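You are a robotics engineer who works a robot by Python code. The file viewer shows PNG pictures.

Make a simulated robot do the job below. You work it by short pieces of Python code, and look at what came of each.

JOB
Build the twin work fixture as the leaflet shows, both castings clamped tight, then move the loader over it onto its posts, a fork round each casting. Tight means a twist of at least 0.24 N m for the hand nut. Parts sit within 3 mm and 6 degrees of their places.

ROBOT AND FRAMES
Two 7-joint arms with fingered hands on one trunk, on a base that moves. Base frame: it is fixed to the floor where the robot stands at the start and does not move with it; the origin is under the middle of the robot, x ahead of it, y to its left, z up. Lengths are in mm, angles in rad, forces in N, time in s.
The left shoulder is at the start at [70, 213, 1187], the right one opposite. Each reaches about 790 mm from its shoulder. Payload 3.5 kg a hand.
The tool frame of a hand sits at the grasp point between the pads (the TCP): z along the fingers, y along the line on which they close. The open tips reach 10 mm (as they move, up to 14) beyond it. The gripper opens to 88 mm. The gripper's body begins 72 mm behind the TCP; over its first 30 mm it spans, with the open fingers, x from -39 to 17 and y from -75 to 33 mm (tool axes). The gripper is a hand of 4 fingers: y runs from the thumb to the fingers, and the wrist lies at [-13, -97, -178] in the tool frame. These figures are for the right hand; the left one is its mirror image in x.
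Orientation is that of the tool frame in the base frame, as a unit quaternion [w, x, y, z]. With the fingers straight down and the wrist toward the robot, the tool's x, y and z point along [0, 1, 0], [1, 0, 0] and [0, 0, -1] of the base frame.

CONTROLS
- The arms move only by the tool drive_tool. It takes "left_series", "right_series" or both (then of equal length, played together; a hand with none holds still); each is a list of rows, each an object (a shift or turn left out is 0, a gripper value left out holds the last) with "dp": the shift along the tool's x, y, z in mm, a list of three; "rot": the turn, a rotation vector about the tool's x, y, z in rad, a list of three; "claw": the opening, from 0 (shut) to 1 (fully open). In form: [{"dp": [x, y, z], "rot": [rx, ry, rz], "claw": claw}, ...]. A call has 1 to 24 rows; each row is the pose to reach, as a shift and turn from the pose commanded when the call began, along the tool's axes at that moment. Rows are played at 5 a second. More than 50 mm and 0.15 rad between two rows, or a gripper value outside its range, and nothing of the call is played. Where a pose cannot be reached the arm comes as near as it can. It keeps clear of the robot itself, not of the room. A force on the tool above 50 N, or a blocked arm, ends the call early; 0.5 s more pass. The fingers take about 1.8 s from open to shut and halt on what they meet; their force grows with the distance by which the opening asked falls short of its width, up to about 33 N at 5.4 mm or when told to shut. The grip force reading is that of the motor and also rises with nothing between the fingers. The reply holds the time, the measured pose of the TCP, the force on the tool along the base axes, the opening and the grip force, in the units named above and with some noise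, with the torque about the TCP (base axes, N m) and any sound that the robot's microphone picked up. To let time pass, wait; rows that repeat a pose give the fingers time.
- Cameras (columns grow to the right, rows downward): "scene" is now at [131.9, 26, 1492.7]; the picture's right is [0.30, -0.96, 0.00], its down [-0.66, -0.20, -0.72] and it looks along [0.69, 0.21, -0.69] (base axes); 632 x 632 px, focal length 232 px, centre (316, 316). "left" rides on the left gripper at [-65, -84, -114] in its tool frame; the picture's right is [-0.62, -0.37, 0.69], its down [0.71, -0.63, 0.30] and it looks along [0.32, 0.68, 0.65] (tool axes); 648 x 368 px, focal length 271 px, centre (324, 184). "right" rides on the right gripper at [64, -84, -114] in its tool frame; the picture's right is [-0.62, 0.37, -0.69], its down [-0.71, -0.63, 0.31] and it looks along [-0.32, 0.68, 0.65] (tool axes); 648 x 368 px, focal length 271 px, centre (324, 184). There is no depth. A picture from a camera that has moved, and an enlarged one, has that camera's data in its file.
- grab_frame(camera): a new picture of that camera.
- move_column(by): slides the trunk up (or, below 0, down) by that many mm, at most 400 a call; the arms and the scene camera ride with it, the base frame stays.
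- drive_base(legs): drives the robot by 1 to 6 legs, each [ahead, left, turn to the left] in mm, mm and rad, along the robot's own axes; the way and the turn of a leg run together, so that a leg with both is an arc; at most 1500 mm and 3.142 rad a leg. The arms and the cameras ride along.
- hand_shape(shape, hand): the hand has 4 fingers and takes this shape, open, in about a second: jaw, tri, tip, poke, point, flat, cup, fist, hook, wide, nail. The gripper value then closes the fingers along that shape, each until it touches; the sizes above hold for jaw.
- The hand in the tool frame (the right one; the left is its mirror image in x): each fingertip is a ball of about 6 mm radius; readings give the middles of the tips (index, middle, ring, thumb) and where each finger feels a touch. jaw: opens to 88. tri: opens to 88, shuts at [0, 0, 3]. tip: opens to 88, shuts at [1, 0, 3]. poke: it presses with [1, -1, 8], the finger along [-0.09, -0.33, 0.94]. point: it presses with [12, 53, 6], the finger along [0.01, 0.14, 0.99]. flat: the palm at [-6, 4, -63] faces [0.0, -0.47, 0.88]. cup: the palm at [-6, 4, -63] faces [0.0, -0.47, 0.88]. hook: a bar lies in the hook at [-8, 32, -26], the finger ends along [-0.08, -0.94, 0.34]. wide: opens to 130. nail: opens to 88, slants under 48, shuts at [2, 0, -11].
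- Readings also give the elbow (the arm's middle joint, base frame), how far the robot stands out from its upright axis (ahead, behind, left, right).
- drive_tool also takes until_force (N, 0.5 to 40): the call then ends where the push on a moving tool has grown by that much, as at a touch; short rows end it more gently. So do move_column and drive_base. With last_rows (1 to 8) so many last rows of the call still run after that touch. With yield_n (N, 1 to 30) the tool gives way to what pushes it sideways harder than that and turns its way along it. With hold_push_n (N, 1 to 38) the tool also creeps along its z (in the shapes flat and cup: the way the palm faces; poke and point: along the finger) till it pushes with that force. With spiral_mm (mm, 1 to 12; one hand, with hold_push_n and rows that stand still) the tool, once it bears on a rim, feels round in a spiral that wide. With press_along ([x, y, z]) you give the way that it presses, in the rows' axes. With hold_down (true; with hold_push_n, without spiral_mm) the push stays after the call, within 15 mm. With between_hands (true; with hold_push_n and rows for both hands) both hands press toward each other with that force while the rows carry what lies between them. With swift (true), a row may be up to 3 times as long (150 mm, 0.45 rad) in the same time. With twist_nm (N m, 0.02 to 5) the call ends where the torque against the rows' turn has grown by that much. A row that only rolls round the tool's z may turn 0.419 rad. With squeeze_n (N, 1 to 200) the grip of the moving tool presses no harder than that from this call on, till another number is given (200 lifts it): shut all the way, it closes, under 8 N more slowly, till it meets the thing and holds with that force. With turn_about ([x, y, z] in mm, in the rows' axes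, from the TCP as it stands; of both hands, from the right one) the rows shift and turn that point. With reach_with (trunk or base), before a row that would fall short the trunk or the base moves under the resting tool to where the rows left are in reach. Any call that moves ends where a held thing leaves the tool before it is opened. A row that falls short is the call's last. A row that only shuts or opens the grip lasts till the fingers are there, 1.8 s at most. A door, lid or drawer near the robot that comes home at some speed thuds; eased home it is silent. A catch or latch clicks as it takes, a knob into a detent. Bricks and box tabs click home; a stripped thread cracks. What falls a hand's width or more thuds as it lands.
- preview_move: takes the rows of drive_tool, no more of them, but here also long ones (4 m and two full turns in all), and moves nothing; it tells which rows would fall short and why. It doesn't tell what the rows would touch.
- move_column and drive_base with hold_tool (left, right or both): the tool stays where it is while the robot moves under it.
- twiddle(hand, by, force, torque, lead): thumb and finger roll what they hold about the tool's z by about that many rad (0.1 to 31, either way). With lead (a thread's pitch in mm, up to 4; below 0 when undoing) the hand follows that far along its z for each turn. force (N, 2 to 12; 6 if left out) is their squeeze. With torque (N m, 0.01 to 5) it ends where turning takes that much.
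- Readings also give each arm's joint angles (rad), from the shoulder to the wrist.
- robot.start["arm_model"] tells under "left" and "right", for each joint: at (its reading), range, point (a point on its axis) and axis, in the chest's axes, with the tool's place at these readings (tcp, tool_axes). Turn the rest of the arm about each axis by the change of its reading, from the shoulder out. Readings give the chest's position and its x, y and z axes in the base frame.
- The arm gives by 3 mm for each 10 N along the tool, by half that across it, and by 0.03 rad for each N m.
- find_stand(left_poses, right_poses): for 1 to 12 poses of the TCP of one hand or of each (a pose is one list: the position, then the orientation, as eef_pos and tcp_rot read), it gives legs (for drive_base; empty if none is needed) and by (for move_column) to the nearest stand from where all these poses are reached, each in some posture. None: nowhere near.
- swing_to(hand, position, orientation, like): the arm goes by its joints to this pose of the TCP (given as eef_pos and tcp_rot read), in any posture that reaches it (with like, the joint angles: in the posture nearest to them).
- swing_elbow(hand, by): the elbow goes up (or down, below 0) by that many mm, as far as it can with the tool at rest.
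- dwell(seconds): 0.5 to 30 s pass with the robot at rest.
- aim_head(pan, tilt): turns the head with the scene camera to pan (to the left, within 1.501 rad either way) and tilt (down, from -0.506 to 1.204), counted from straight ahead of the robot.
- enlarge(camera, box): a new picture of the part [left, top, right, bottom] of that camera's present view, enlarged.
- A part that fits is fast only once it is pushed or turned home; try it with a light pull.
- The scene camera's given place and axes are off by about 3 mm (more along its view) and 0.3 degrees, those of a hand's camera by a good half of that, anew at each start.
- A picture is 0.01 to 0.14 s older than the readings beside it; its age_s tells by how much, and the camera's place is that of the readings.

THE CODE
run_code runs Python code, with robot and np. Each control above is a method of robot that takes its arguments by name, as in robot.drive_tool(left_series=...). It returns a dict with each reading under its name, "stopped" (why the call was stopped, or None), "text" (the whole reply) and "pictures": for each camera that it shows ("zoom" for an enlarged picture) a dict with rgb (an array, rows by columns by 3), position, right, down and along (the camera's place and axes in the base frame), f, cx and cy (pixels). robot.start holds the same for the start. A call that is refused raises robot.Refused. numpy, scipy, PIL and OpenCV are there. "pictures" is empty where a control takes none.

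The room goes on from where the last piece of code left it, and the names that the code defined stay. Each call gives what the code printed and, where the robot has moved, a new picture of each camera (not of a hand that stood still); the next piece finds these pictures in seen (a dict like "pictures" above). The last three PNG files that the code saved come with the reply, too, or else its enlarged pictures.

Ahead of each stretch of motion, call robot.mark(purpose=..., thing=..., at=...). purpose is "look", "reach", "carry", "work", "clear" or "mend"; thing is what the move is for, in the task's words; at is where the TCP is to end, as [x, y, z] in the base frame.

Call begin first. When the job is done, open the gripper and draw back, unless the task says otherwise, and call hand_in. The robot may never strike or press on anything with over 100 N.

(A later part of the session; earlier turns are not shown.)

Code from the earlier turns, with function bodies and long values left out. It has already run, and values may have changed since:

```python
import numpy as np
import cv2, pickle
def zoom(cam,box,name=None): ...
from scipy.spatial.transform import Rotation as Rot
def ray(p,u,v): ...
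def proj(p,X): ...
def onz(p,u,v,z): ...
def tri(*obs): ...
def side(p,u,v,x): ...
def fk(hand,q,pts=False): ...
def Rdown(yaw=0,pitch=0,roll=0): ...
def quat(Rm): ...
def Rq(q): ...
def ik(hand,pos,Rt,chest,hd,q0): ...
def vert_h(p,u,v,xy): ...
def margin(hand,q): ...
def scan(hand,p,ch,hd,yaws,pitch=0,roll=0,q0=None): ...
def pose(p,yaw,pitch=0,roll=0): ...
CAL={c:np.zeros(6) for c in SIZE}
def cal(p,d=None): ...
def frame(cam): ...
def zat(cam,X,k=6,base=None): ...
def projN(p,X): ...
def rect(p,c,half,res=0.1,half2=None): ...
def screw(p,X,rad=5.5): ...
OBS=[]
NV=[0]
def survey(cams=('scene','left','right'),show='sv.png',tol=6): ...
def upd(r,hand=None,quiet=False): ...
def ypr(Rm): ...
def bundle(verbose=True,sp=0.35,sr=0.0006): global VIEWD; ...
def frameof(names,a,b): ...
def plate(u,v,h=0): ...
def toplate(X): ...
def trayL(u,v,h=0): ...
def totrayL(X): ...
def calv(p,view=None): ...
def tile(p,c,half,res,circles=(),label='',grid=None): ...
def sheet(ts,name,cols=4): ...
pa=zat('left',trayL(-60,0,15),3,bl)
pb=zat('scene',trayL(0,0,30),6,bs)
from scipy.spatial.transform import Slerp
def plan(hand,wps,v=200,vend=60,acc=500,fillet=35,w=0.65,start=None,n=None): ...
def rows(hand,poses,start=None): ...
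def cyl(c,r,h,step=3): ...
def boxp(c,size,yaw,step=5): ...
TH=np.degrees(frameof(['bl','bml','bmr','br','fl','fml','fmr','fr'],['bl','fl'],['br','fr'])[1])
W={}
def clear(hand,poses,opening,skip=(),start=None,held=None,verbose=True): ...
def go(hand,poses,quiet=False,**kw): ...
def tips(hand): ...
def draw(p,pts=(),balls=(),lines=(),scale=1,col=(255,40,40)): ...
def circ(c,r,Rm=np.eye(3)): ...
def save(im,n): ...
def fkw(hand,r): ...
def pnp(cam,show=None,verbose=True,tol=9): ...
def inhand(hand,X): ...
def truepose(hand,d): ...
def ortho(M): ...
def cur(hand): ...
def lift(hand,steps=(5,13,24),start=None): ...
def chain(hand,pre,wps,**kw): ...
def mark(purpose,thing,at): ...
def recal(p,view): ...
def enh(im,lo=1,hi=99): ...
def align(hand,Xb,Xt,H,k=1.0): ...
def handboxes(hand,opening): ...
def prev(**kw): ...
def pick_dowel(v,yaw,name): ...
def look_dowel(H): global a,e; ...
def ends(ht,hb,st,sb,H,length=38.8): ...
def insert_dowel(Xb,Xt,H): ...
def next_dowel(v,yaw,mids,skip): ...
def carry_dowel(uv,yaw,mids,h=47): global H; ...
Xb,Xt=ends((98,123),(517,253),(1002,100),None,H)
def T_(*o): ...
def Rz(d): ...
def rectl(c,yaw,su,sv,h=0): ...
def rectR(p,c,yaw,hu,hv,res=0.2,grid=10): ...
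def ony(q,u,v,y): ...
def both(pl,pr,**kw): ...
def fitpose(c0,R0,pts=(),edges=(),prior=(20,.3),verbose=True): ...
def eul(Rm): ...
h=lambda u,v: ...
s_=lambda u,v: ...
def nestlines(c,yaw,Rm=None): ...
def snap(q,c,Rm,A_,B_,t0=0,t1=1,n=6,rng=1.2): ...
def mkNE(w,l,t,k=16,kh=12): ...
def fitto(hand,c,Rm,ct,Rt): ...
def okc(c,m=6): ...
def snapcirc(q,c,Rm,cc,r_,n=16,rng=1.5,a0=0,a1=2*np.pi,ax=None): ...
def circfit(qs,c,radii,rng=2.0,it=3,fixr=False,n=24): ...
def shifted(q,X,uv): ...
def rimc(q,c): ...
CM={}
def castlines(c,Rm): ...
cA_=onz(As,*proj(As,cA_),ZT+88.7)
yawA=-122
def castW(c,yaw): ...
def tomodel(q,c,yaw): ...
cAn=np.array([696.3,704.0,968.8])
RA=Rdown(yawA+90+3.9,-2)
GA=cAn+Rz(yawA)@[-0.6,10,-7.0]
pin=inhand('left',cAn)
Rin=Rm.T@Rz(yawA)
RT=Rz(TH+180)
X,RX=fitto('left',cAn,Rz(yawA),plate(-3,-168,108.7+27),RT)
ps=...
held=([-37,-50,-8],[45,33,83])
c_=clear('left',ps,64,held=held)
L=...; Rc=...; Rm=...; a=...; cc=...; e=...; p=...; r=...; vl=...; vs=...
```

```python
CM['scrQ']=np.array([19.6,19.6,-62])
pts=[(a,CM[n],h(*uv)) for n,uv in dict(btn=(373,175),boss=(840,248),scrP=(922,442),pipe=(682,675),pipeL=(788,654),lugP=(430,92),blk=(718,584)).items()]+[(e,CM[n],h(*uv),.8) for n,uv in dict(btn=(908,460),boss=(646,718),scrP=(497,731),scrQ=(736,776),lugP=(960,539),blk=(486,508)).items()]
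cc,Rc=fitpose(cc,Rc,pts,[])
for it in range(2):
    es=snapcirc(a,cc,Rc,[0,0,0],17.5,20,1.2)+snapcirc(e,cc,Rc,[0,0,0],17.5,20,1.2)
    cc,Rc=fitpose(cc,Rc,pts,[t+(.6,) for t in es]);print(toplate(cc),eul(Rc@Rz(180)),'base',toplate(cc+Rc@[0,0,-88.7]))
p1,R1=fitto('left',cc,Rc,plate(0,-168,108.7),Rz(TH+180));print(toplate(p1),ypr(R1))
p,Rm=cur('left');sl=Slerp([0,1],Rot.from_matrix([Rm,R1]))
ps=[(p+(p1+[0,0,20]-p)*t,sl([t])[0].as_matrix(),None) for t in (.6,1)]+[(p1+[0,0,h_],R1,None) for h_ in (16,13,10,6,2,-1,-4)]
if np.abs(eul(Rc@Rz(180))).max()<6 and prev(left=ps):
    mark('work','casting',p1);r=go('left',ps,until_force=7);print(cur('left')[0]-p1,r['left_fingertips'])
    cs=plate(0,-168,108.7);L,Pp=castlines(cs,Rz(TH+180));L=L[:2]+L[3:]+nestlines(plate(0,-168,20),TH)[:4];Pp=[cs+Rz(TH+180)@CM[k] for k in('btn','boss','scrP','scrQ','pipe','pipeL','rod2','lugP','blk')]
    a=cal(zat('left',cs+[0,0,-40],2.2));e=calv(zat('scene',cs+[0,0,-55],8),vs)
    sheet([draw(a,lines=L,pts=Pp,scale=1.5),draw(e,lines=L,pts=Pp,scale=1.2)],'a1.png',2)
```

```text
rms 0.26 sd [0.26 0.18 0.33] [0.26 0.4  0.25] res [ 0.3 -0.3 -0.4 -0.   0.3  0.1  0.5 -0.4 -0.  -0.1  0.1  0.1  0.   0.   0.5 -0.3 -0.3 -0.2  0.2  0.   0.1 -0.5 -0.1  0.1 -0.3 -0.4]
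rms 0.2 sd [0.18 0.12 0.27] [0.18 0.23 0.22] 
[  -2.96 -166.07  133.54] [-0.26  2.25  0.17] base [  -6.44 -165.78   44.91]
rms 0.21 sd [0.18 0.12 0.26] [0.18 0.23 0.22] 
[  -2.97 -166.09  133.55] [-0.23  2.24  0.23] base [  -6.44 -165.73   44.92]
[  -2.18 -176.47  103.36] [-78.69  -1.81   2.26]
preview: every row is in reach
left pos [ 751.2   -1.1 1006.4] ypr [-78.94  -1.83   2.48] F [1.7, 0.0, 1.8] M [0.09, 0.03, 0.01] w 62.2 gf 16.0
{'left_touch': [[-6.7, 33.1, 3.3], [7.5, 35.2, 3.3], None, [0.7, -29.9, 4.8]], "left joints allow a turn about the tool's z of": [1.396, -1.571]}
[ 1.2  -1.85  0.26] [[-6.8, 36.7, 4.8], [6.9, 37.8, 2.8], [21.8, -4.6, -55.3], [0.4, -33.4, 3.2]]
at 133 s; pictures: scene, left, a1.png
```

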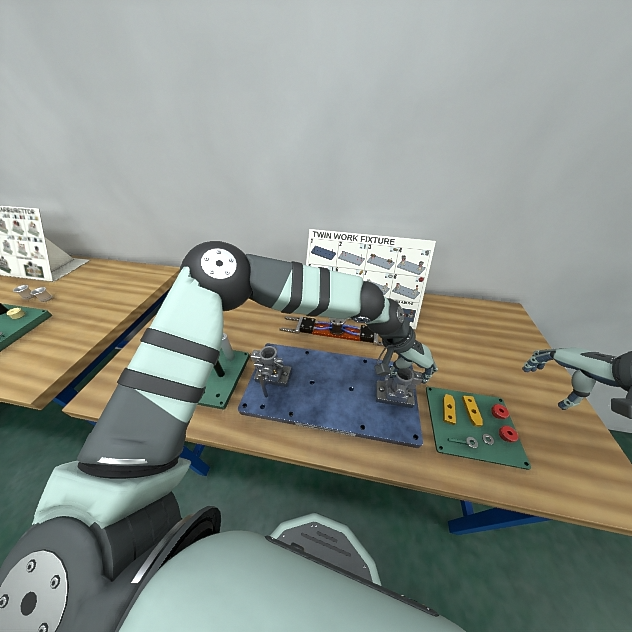

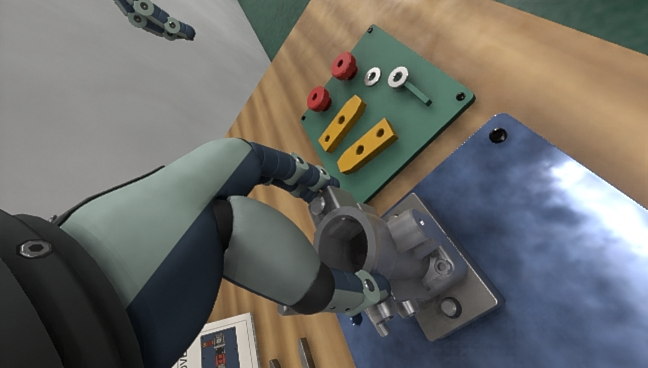

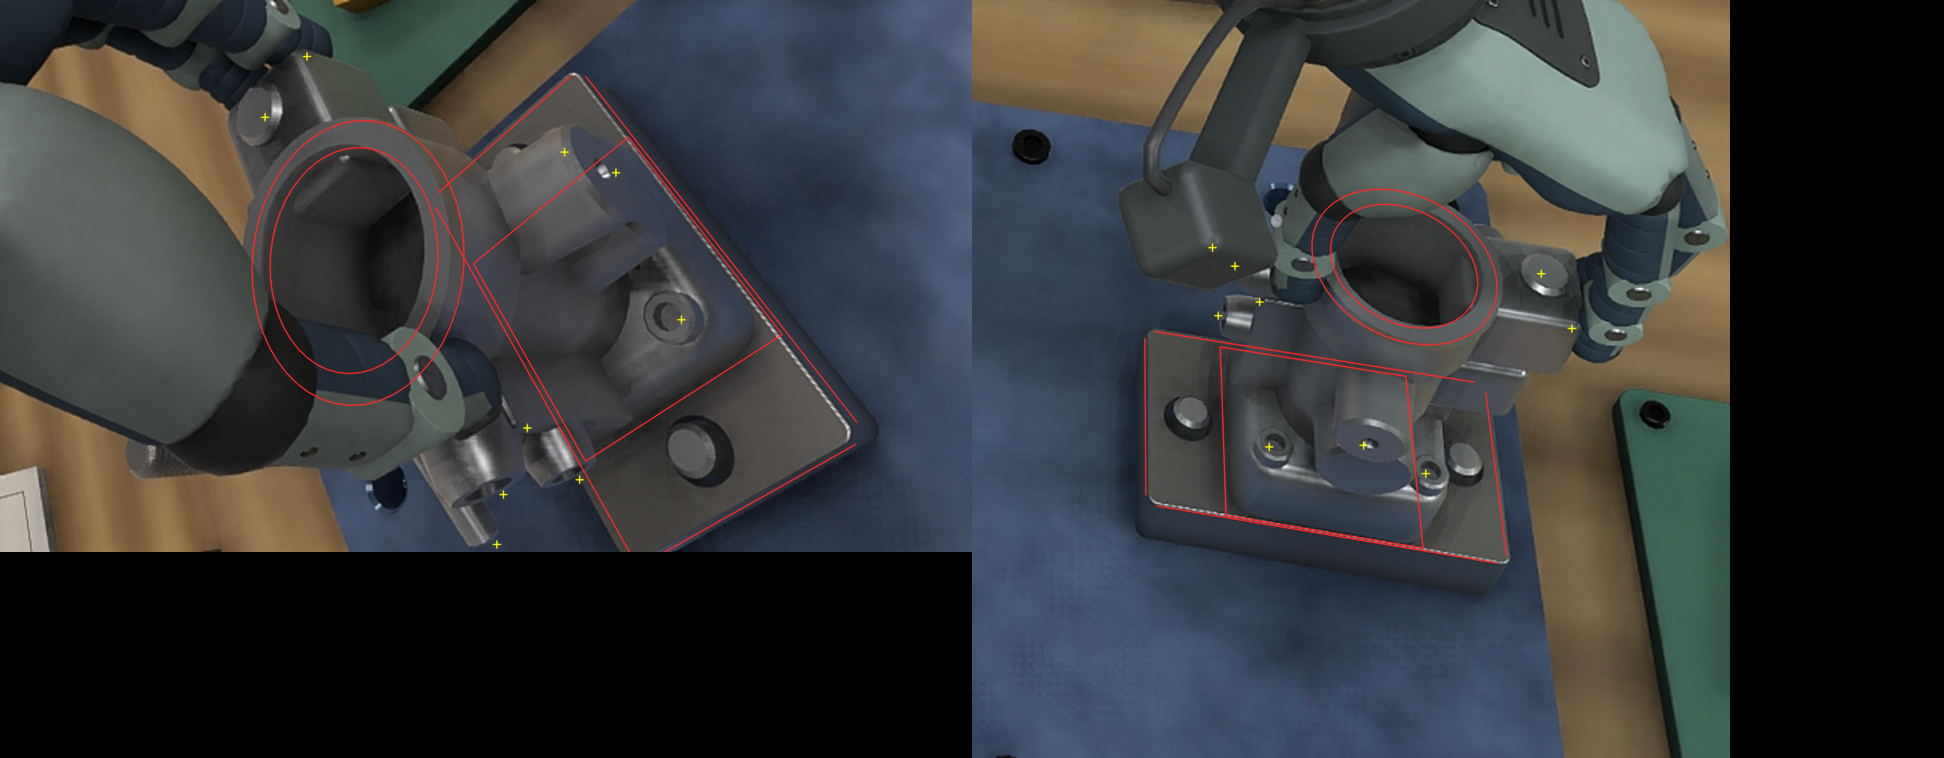

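```python
W['castR']=castW(plate(0,-168,108.7),TH+180)
q=dict([o for o in OBS if o['view']==4][0]['p']);k=632/130;q.update(f=232.5*k,cx=(316-70)*k,cy=(316-212.5)*k);q=cal(q)
p0=np.array([641.1,488,1203.3]);R0=Rdown(0)
for n,uv,x in [('ring pip',(436,311),15),('ring dip',(398,347),15),('ring low',(400,360),15),('ring mcp',(415,270),20)]: print(n,R0.T@(ony(q,*uv,488+x)-p0))
PB=calv(pb,4);PA=calv(pa,5)
def postlines(b,r_,hs,rp=4,ht=12):
    return [circ(b,r_),circ(b+[0,0,hs],r_),circ(b+[0,0,hs],rp)],[b+[0,0,hs+ht]]
for nm,o in [('b2 shoulder',[(PA,455/2,40/2),(PB,743/2,536/2)]),('b1 shoulder',[(PA,162/2,344/2),(PB,384/2,479/2)])]:
    X,er=tri(*o);print(nm,totrayL(X),er)
L=[];Pp=[]
for u,v,r_,hs in[(0,45,10,81),(0,-45,10,81),(62,45,12,100),(62,-45,12,100)]:
    l,p_=postlines(trayL(u,v),r_,hs);L+=l;Pp+=p_
save(draw(PB,lines=L,pts=Pp,scale=2)[100:850,300:1100],'a1.png');save(draw(PA,lines=L,pts=Pp,scale=2)[:450,:700],'a2.png')
```

```text
ring pip [ 15.    21.11 -31.19]
ring dip [ 15.    -0.07 -28.28]
ring low [ 15.    -2.07 -23.46]
ring mcp [ 20.    25.1  -46.78]
b2 shoulder [ -0.53 -44.87  78.89] [0.38, 0.38]
b1 shoulder [-0.39 44.44 78.89] [0.04, 0.04]
at 133 s; pictures: a1.png, a2.png
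```

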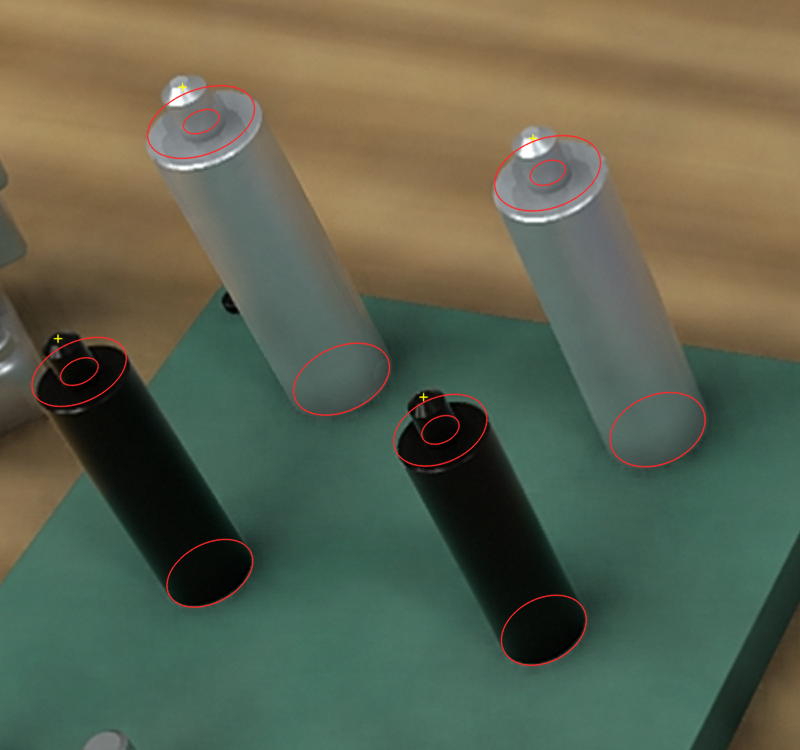

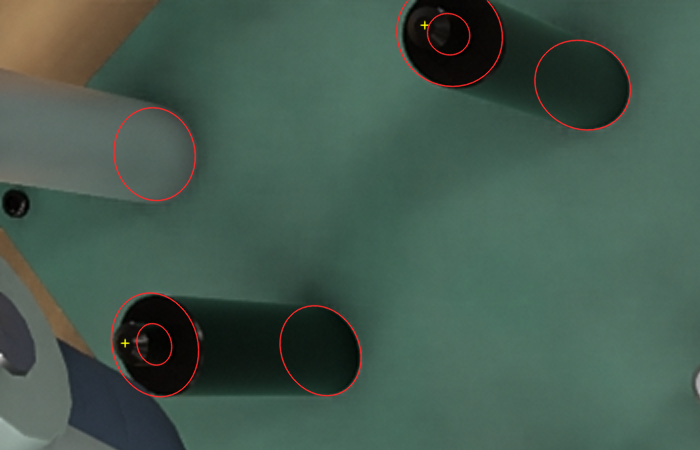

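```python
for n,u,v,r_,h_ in [('b1',0,45,10,78.5),('b2',0,-45,10,78.5),('g1',62,45,12.5,97),('g2',62,-45,12.5,97)]:
    W[n]=np.vstack([cyl(trayL(u,v),r_,h_),cyl(trayL(u,v,h_),5,14)])
p,Rm=cur('left')
Y=lambda psi,pitch=0,roll=0:Rdown(TH+psi,pitch,roll)
seq=[(p+[0,0,70],Rm,None),(trayL(0,-45,160),Y(-70),None),(trayL(0,-45,68),Y(-70),None),(trayL(0,-45,220),Y(-70),None),(plate(92,-168,170),Y(-70),None),(plate(92,-168,68),Y(-70),None)]
prev(left=seq)
for psi in (45,60,75,90):
    print(psi,end=' ');prev(left=[(p+[0,0,70],Rm,None),(trayL(0,45,160),Y(20),None),(trayL(0,45,68),Y(30),None),(trayL(0,45,170),Y(30),None),(plate(-92,168,170),Y(psi),None),(plate(-92,168,68),Y(psi),None)])
for psi,pi,ro in ((-110,0,20),(-135,-10,15),(-120,-10,18)):
    print(psi,Y(psi,pi,ro)[:,2],end=' ');prev(left=[(p+[0,0,70],Rm,None),(trayL(0,45,160),Y(-70,pi,ro),None),(trayL(0,45,68),Y(-70,pi,ro),None),(trayL(0,45,170),Y(-70,pi,ro),None),(plate(-92,168,170),Y(psi,pi,ro),None),(plate(-92,168,68),Y(psi,pi,ro),None)])
```

```text
preview: every row is in reach
45 preview: left hand would fall short: row 5, 6 (row 5: the arm would meet the robot's body; short by 101.0 mm and 0.105 rad; the last pose is in reach with the trunk moved by -150.0 mm; with reach_with the robot looks for a place from which the rows are in reach)
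60 preview: left hand would fall short: row 5, 6 (row 5: the arm would meet the robot's body; short by 103.0 mm and 0.209 rad; another posture of the arm reaches the last pose; with reach_with the robot looks for a place from which the rows are in reach)
75 preview: left hand would fall short: row 5, 6 (row 5: the arm would meet the robot's body; short by 106.0 mm and 0.332 rad; another posture of the arm reaches the last pose; with reach_with the robot looks for a place from which the rows are in reach)
90 preview: left hand would fall short: row 5 (row 5: the arm would meet the robot's body; short by 84.0 mm and 0.349 rad; another posture of the arm reaches the last pose; with reach_with the robot looks for a place from which the rows are in reach)
-110 [ 0.33 -0.08 -0.94] preview: every row is in reach
-135 [ 0.31 -0.03 -0.95] preview: every row is in reach
-120 [ 0.35  0.03 -0.94] preview: every row is in reach
at 133 s; pictures: scene
```

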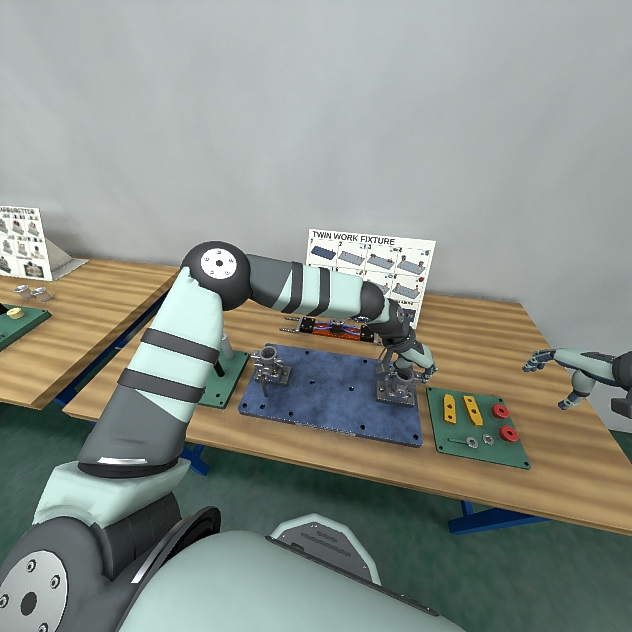

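```python
p,Rm=cur('left');G=trayL(0,-45,67)
b_=Rz(TH)@[-1,1,0]
pre=[(p+b_+[0,0,1],Rm,None),(p+b_+[0,0,1],Rm,0.9),(p+b_+[0,0,12],Rm,0.9),(p+b_+[0,0,32],Rm,0.9)]
ps=chain('left',pre,[(p+[0,10,62],Rm),(plate(0,100,165),Y(-78),0.46),(G+[3,-25,85],Y(-72)),(G+[0,0,38],Y(-72))],fillet=40,v=225)
c_=clear('left',ps,60,skip=['castR']);print(len(ps))
st=ps[-1][:2];clear('left',plan('left',[(G,None)],start=st),40,start=st,skip=['b2'])
if okc(c_,3) and prev(left=ps):
    mark('reach','black post',G);r=go('left',ps);print(cur('left')[0]-G)
    a=cal(zat('left',G,3));e=calv(zat('scene',cs+[0,0,-50],8),vs)
    l,pp_=postlines(trayL(0,-45),10,78.5)
    sheet([draw(a,lines=l,pts=pp_,scale=1.5),draw(e,lines=L_ if 0 else castlines(cs,Rz(TH+180))[0][:2]+nestlines(plate(0,-168,20),TH)[:4],pts=[cs+Rz(TH+180)@CM[k] for k in('btn','boss','scrP','scrQ','lugP','blk')],scale=1.2)],'a1.png',2)
```

```text
clearance (mm,row,box) {'b2': (3.5, 19, 0)}
19
clearance (mm,row,box) {'g2': (15.5, 3, 1)}
preview: every row is in reach
left pos [672.9 492.4 998.8] ypr [-65.18   0.09  -0.14] F [-0.4, -0.9, 0.1] M [0.05, -0.03, -0.03] w 39.8 gf 0.1
{"left joints allow a turn about the tool's z of": [2.269, -5.585]}
[-1.54  0.3  34.71]
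at 139 s; pictures: scene, left, a1.png
```

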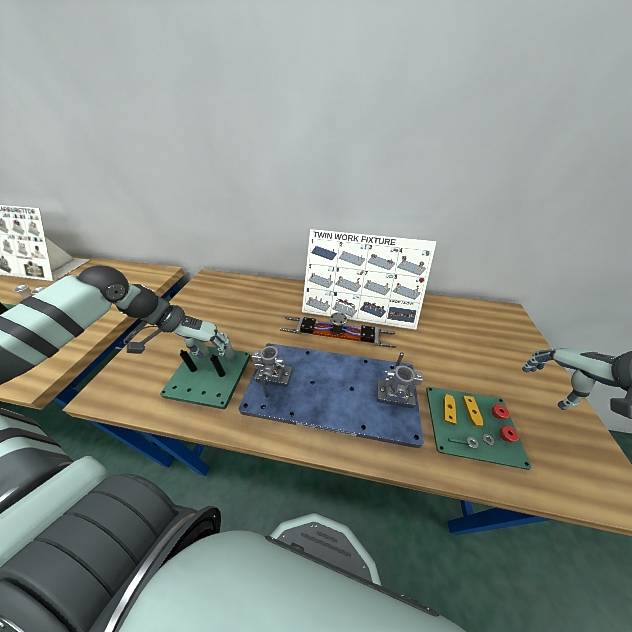

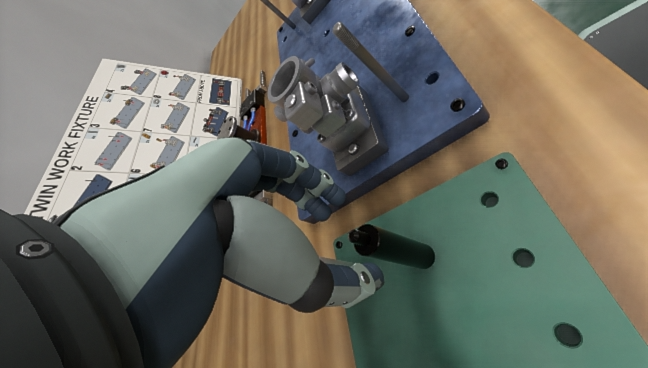

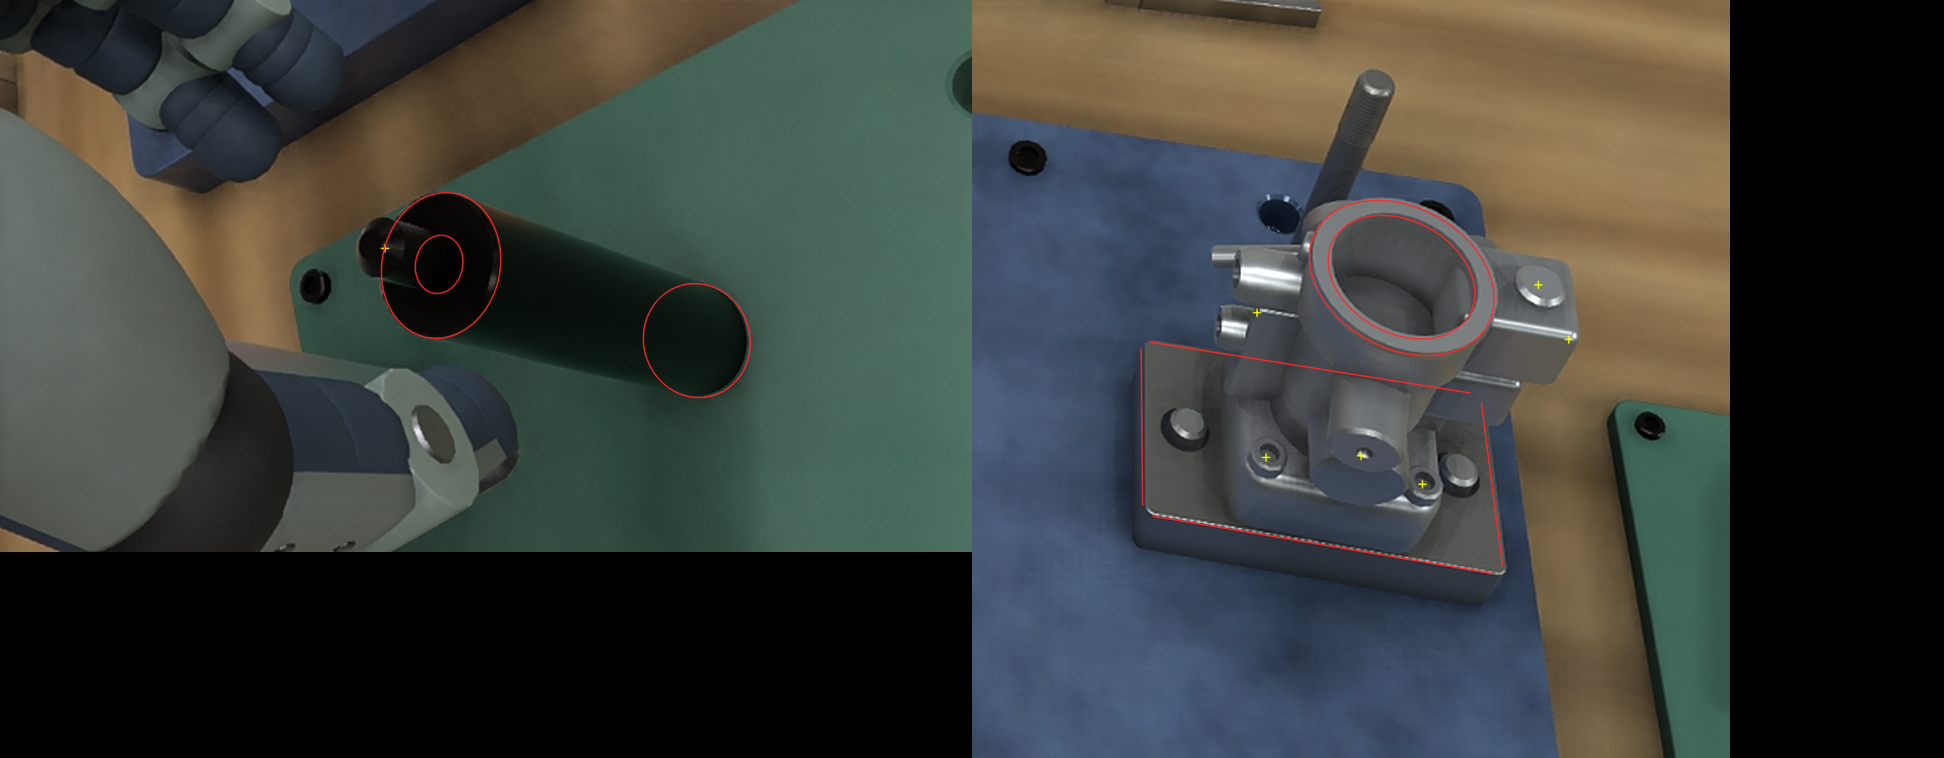

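```python
def grab(hand,G,Rg,sq,need=(0,1,3),v=100):
    ps=plan(hand,[(G,Rg)],v=v)+[(G,Rg,0.0),(G,Rg,0.0)]
    r=go(hand,ps,squeeze_n=sq);print(r[hand+'_fingertips'],cur(hand)[0]-G)
    t=r.get(hand+'_touch') or [None]*4
    return all(t[i] is not None for i in need)
def look_post(H,hs,r_,hg,sp=14):
    global a,e,vl,vs,Xt,Xb
    p,Rm=cur('left')
    survey(cams=('left','scene'),show=None);vl=NV[0]-1;vs=NV[0];bundle(False)
    ax=Rm@AXH;Xt=p+Rm@PINH;Xb=Xt-ax*hs
    a=cal(zat('left',(Xt+2*Xb)/3-[0,0,10],3),CAL['left']+VIEWD.get(vl,0));e=calv(zat('scene',(Xt+Xb)/2-[0,0,10],8),vs)
    show_post(H,r_,sp);print('tcp',toplate(p),'view',VIEWD.get(vl))
def axisR(ax):
    v=np.cross([0,0,1],ax);return Rot.from_rotvec(v/max(np.linalg.norm(v),1e-9)*np.arcsin(np.linalg.norm(v))).as_matrix()
def show_post(H,r_,sp=14):
    ax=(Xt-Xb)/np.linalg.norm(Xt-Xb);Ra=axisR(ax)
    L=[circ(H,7.5),circ(Xt,r_,Ra),circ(Xb,r_,Ra),circ(Xb-ax*sp,6,Ra)]
    save(draw(a,lines=L,scale=2),'a1.png');save(draw(e,lines=L,scale=1.6),'a2.png')
G=trayL(0,-45,67);Rg=Y(-72)
if grab('left',G,Rg,10):
    W.pop('b2');p,Rm=cur('left');PINH=inhand('left',trayL(0,-45,78.5));AXH=Rm.T@[0,0,1];print(PINH)
    H=plate(92,-168);X=plate(93,-168,67+14+14)
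    ps=chain('left',lift('left',(5,13,26)),[(p+[0,0,145],Rm),(plate(60,100,205),Y(-72)),(plate(100,-150,150),Y(-72)),(X+[2,0,22],Y(-72)),(X,Y(-72))],fillet=50,v=235,acc=600)
    c_=clear('left',ps,20,held=([-10,-10,-25],[10,10,82]));print(len(ps))
    if okc(c_,3) and len(ps)<25 and prev(left=ps):
        mark('carry','black post',plate(92,-168,67));r=go('left',ps);print(r['left_fingertips']);look_post(H,78.5,10,67)
```

```text
left pos [674.5 492.1 966.1] ypr [-65.18   0.09  -0.14] F [-0.3, 0.2, -0.7] M [0.0, -0.03, 0.02] w 11.1 gf 6.6
{'left_mean force': [0.19, -0.33, 0.54], 'left_touch': [[-6.1, 9.9, 4.3], [4.3, 8.2, 3.6], None, [-1.1, -9.4, 3.5]], 'right_mean force': [0.16, -0.26, -0.3], "left joints allow a turn about the tool's z of": [2.269, -5.585]}
[[-7.8, 13.3, 4.0], [6.6, 11.0, 4.1], [20.3, -5.8, -47.2], [0.1, -14.7, 3.3]] [ 1.11 -0.35 -0.12]
[ -0.9   -0.78 -11.61]
clearance (mm,row,box) {'studR': (9.6, 20, 0), 'g2': (14.5, 2, 1), 'castL': (15.3, 10, 5)}
20
preview: every row is in reach
left pos [839.9  20.2 995.7] ypr [-65.76  -0.42   0.21] F [0.2, -0.3, -2.0] M [0.03, 0.02, 0.0] w 11.1 gf 9.9
{'left_touch': [[-6.2, 8.4, 3.3], [5.4, 7.6, 4.7], None, [-1.4, -8.8, 2.6]], "left joints allow a turn about the tool's z of": [0.873, -1.396]}
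[[-8.2, 11.6, 4.1], [7.1, 10.3, 3.3], [20.3, -3.3, -55.2], [0.4, -12.7, 2.3]]
tcp [  90.56 -168.46   94.23] view [ 0.15  0.21 -0.87  0.    0.    0.  ]
at 147 s; pictures: scene, left, a1.png, a2.png
```

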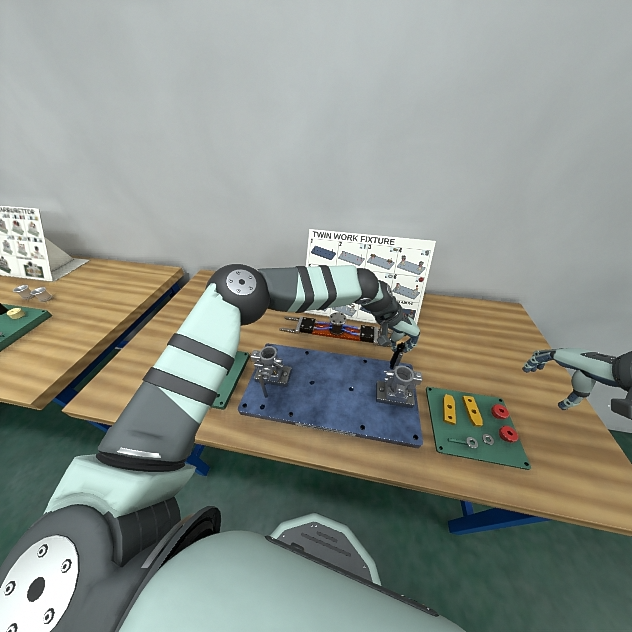

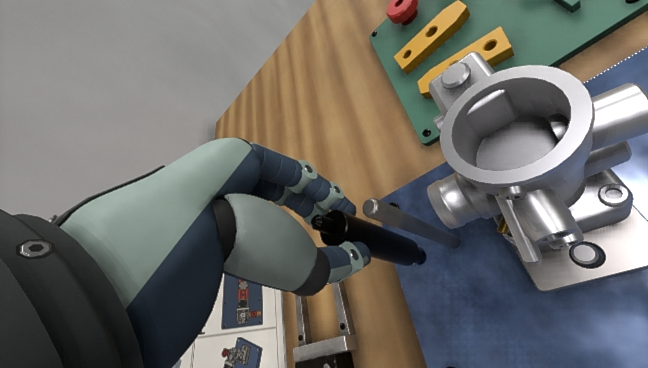

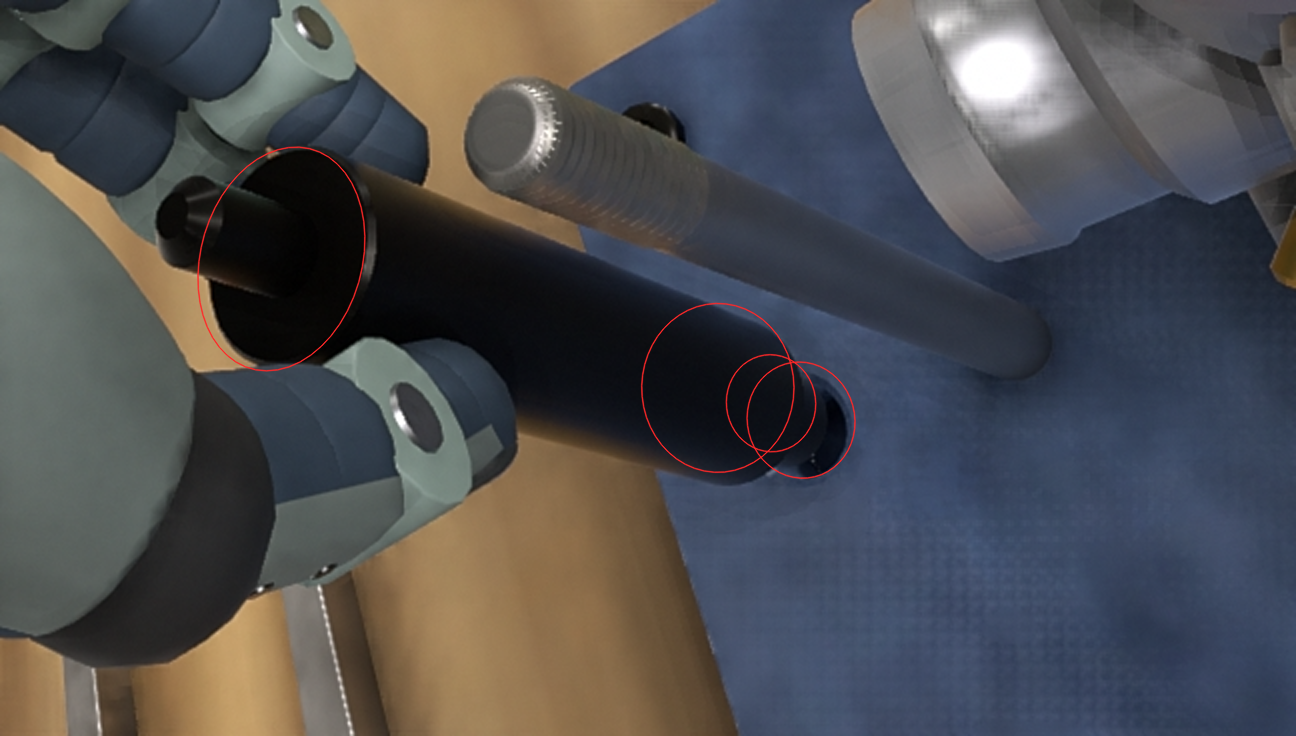

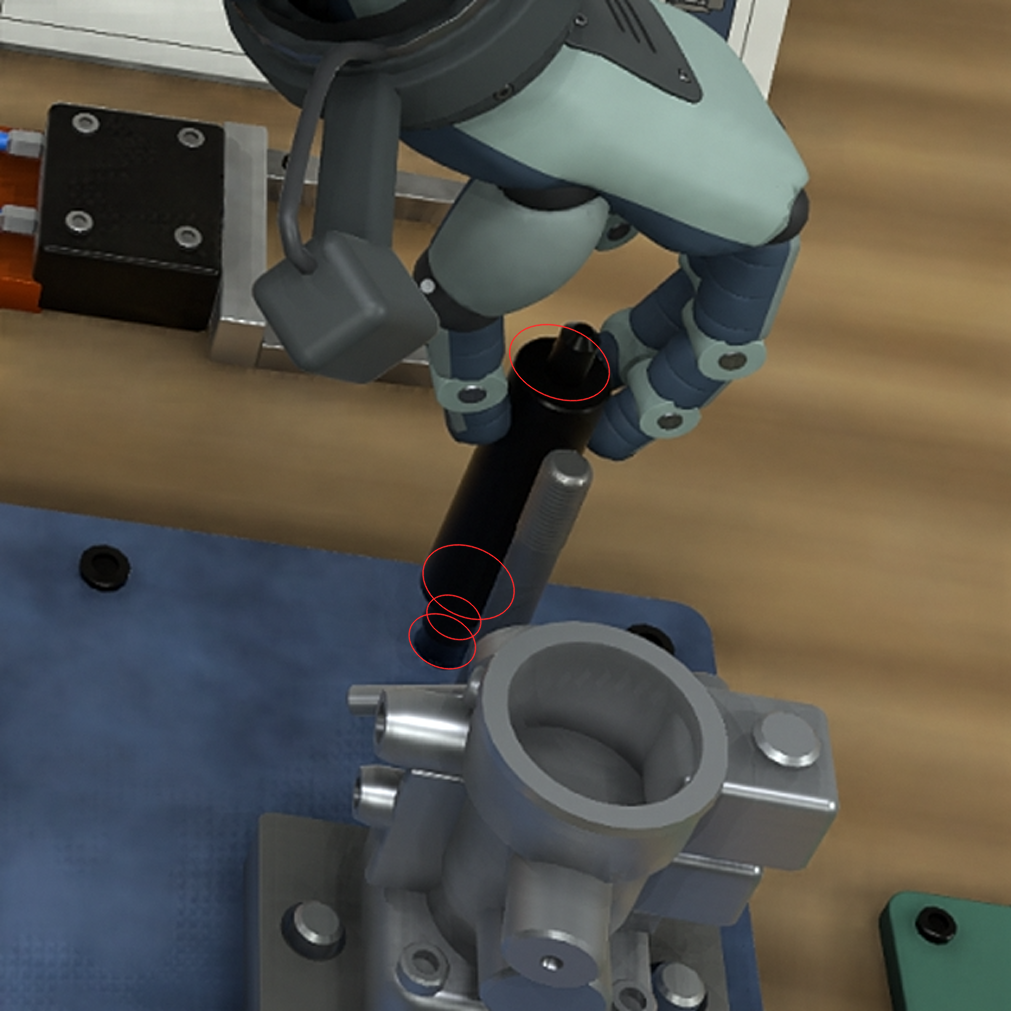

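```python
def sides(q,c,Rm,r_,z0,z1,which=(1,-1),n=5,rng=2.0,t0=0,t1=1):
    o=Rm.T@(q['position']-c);d=np.hypot(o[0],o[1]);a0=np.arctan2(o[1],o[0]);da=np.arccos(r_/d);out=[]
    for s in which:
        m=r_*np.array([np.cos(a0+s*da),np.sin(a0+s*da),0]);out+=snap(q,c,Rm,m+[0,0,z0],m+[0,0,z1],t0,t1,n,rng)
    return out
def arc(q,c,Rm,r_,z,near=True,span=70,n=7,rng=2.0,off=0):
    o=Rm.T@(q['position']-c);a0=np.arctan2(o[1],o[0])+(0 if near else np.pi)+np.radians(off)
    return snapcirc(q,c,Rm,[0,0,z],r_,n,rng,a0-np.radians(span),a0+np.radians(span)*(1+2/(n-1)))
def dots(q,es,im,scale):
    for t in es:
        if t[0] is q: cv2.circle(im,tuple(int(round(x*scale-.5)) for x in t[3]),2,(0,255,0),-1)
    return im
cp,Rp=fitpose(Xt,axisR((Xt-Xb)/78.5),[(a,(0,0,0),h(292,258)),(a,(0,0,-78.5),h(727,400)),(e,(0,0,0),s_(563,375)),(e,(0,0,-78.5),s_(466,590)),(a,(0,0,14),h(172,216))],[])
for it in range(3):
    rg=[1.5,1.0,.8][it]
    es=sides(a,cp,Rp,10,-8,-60,(1,),6,rg)+sides(a,cp,Rp,10,-45,-75,(-1,),5,rg)+sides(a,cp,Rp,10,-8,-60,(-1,),6,rg)[:0]+arc(a,cp,Rp,10,0,False,20,3,rg,25)+arc(a,cp,Rp,10,0,True,50,6,rg)+sides(e,cp,Rp,10,-35,-75,(-1,),5,rg)+arc(e,cp,Rp,10,0,True,40,5,rg)
    cp,Rp=fitpose(cp,Rp,[(a,(0,0,-78.5),h(727,400),.5),(e,(0,0,0),s_(563,375),.5)],es,prior=(20,.1));Xt=cp;Xb=cp+Rp@[0,0,-78.5];print(toplate(Xt),toplate(Xb))
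L=[circ(H,7.5),circ(Xt,10,Rp),circ(Xb,10,Rp),circ(Xb+Rp@[0,0,-12],6,Rp)]
g=lambda im:(255*(im/255.)**.6).astype(np.uint8)
sheet([dots(a,es,g(draw(a,lines=L,scale=2)),2)[100:550,130:930],dots(e,es,g(draw(e,lines=L,scale=2)),2)[390:860,460:830]],'a1.png',2)
```

```text
rms 0.51 sd [0.77 0.34 0.9 ] [ 0.33  0.46 17.18] res [ 0.  -0.3 -0.  -0.4  0.1 -0.9 -0.7 -0.   0.9  0.3]
rms 0.44 sd [0.49 0.31 0.59] [0.32 0.6  5.76] res [-0.6 -0.2  0.4 -0.5  0.2  0.1  0.2  0.1  0.1  0.1 -0.4 -0.4 -0.4 -0.4 -0.4 -0.1 -0.4 -0.3 -1.7  0.3  0.3  0.4  0.5  0.1  0.2  0.3  0.3  0.4 -0.5
 -0.4 -0.4 -0.2]
[  92.29 -171.02  100.47] [  92.32 -167.97   22.03]
rms 0.37 sd [0.5  0.29 0.61] [0.32 0.55 5.75] res [-0.6 -0.3  0.2 -0.5  0.4  0.2  0.2  0.2  0.1  0.1 -0.4 -0.4 -0.4 -0.3 -0.4 -0.1 -0.8 -0.3 -0.6 -0.4  0.4  0.5  0.4  0.5  0.2  0.2  0.2  0.3  0.3
 -0.3 -0.3 -0.4 -0.2]
[  92.31 -170.82  100.44] [  92.29 -168.08   21.99]
rms 0.35 sd [0.51 0.3  0.61] [0.31 0.56 5.73] res [-0.6 -0.3  0.3 -0.5  0.4  0.2  0.2  0.1  0.1  0.1 -0.4 -0.4 -0.4 -0.3 -0.4 -0.1 -0.5 -0.4 -0.5 -0.4  0.4  0.5  0.5  0.5  0.3  0.2  0.3  0.3  0.3
 -0.4 -0.3 -0.3 -0.2]
[  92.33 -170.85  100.39] [  92.28 -168.06   21.94]
at 147 s; pictures: a1.png
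```

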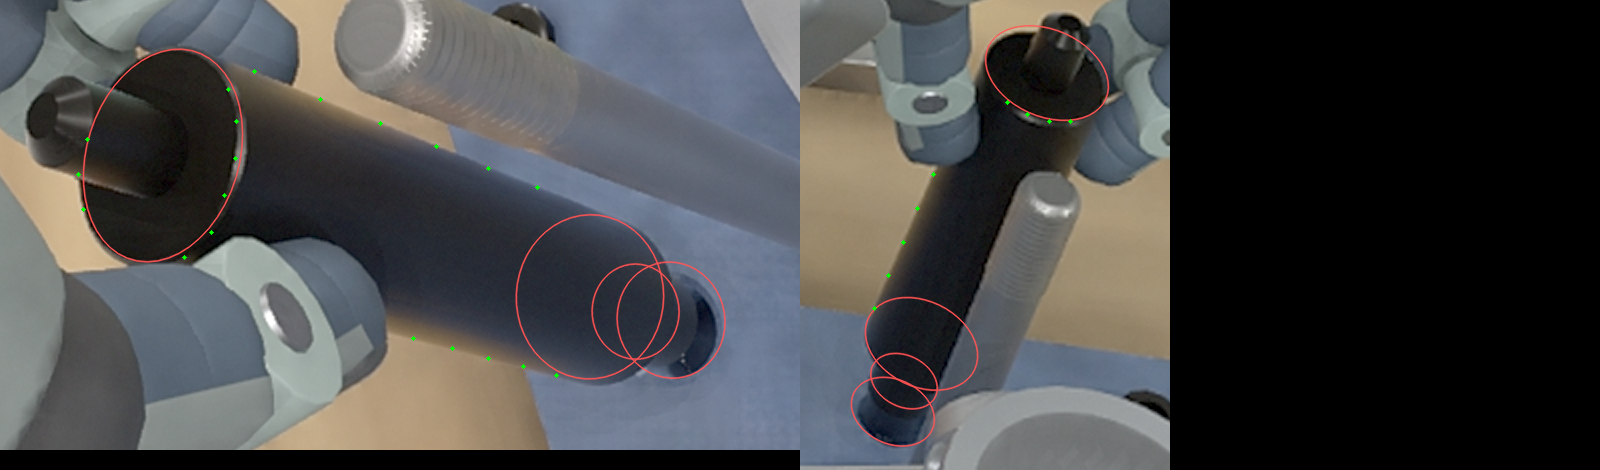

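```python
CV=CAL['left']+VIEWD.get(vl,0)
ab=cal(zat('left',H+[0,0,15],6),CV);at=cal(zat('left',Xt,6),CV);eb=calv(zat('scene',H+[0,0,15],16),vs)
sheet([g(draw(ab,lines=[circ(H,7.5)],scale=1.5)),g(draw(at,scale=1.5)),g(draw(eb,lines=[circ(H,7.5)],scale=.87))],'a1.png',2)
print([o['n'] for o in OBS if o['view']==vl])
```

```text
['br', 'Rbl', 'Rbr']
at 147 s; pictures: a1.png
```

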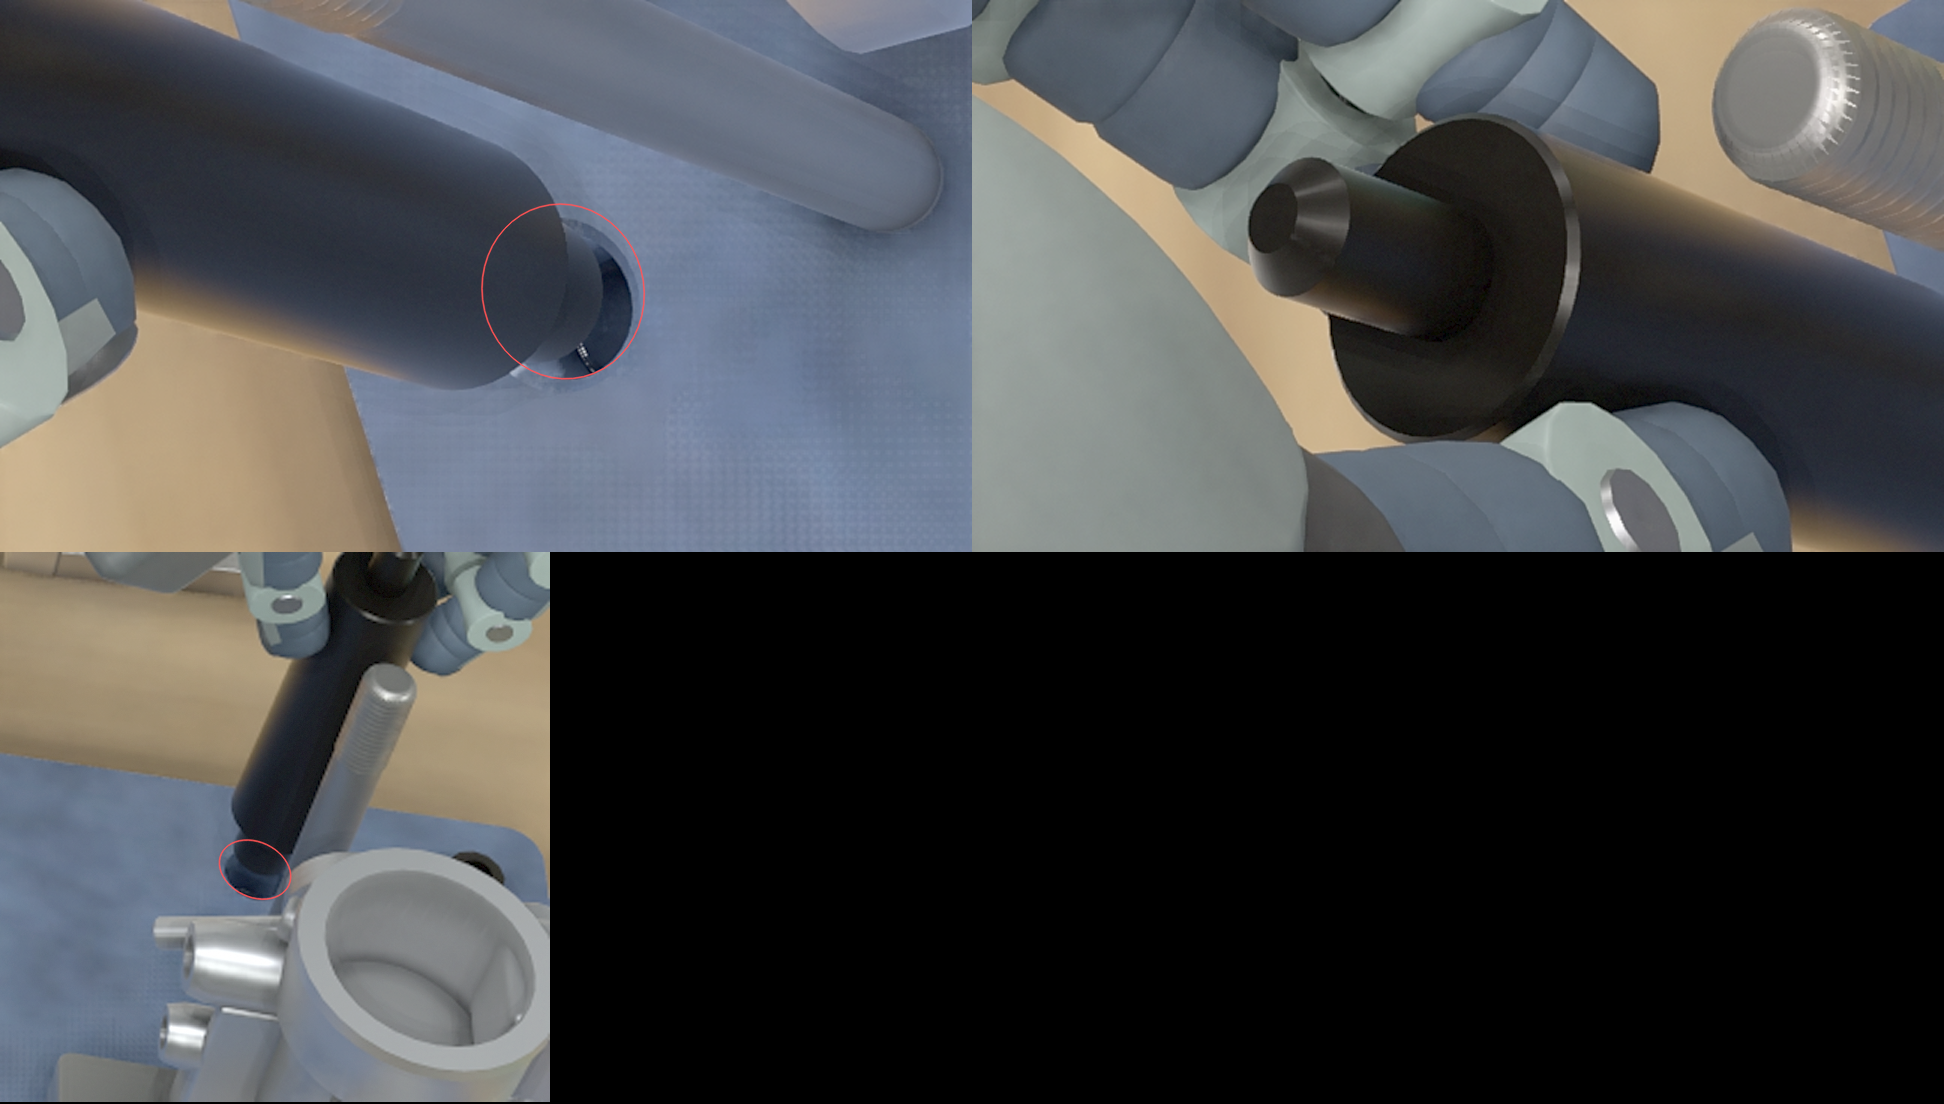

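```python
OBS[:]=[o for o in OBS if not(o['view']==vl and o['n']=='br')];bundle(False)
CV=CAL['left']+VIEWD.get(vl,0);print(VIEWD.get(vl))
ab=cal(zat('left',H+[0,0,15],6),CV);at=cal(zat('left',Xt,6),CV);eb=calv(zat('scene',H+[0,0,15],16),vs)
def gam(q): q=dict(q);q['rgb']=g(q['rgb']);return q
ab,at,eb=gam(ab),gam(at),gam(eb)
for hs in (78.5,80):
  c_,R_=cp.copy(),Rp.copy()
  for it in range(4):
    rg=[2,1.3,.8,.6][it]
    es=sides(ab,c_,R_,10,-45,-75,(1,-1),6,rg)+sides(at,c_,R_,10,-8,-25,(1,),4,rg)+arc(ab,c_,R_,10,-hs+.5,True,75,9,rg)+arc(at,c_,R_,9.6,0,False,20,4,rg,38)+arc(at,c_,R_,9.6,0,False,15,3,rg,-62)+sides(eb,c_,R_,10,-35,-75,(-1,),5,rg)
    pts=[(at,(0,0,14),np.array([301,217])/1.5,.3)]+[]
    es+=[(at,*t[1:3],np.array(uv)/1.5) for uv,t in zip([(596,240)],arc(at,c_,R_,9.5,0,True,1,2,3)[:1])]
    c_,R_=fitpose(c_,R_,pts,es,prior=(20,.1),verbose=it==3)
  print(hs,toplate(c_),toplate(c_+R_@[0,0,-hs]),inhand('left',c_))
  if hs==78.5: cp,Rp,es1=c_,R_,es
Xt=cp;Xb=cp+Rp@[0,0,-78.5]
L=[circ(H,7.5),circ(Xt,9.5,Rp),circ(Xb,10,Rp),circ(Xb+Rp@[0,0,-12],6,Rp),circ(Xt+Rp@[0,0,14],2,Rp)]
sheet([dots(q,es1,draw(q,lines=L,scale=s),s) for q,s in((ab,1.5),(at,1.5),(eb,.87))],'a1.png',2)
```

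```text
[ 0.73 -0.34 -0.08 -0.    0.   -0.  ]
rms 0.1 sd [0.49 0.3  0.47] [0.16 0.43 4.49] 
78.5 [  90.16 -170.67  102.56] [  89.23 -167.09   24.15] [-0.6   1.86 -8.59]
rms 0.09 sd [0.53 0.32 0.49] [0.2  0.43 4.75] 
80 [  89.64 -170.26  103.12] [  89.64 -167.38   23.17] [-0.98  1.31 -9.14]
at 147 s; pictures: a1.png
```

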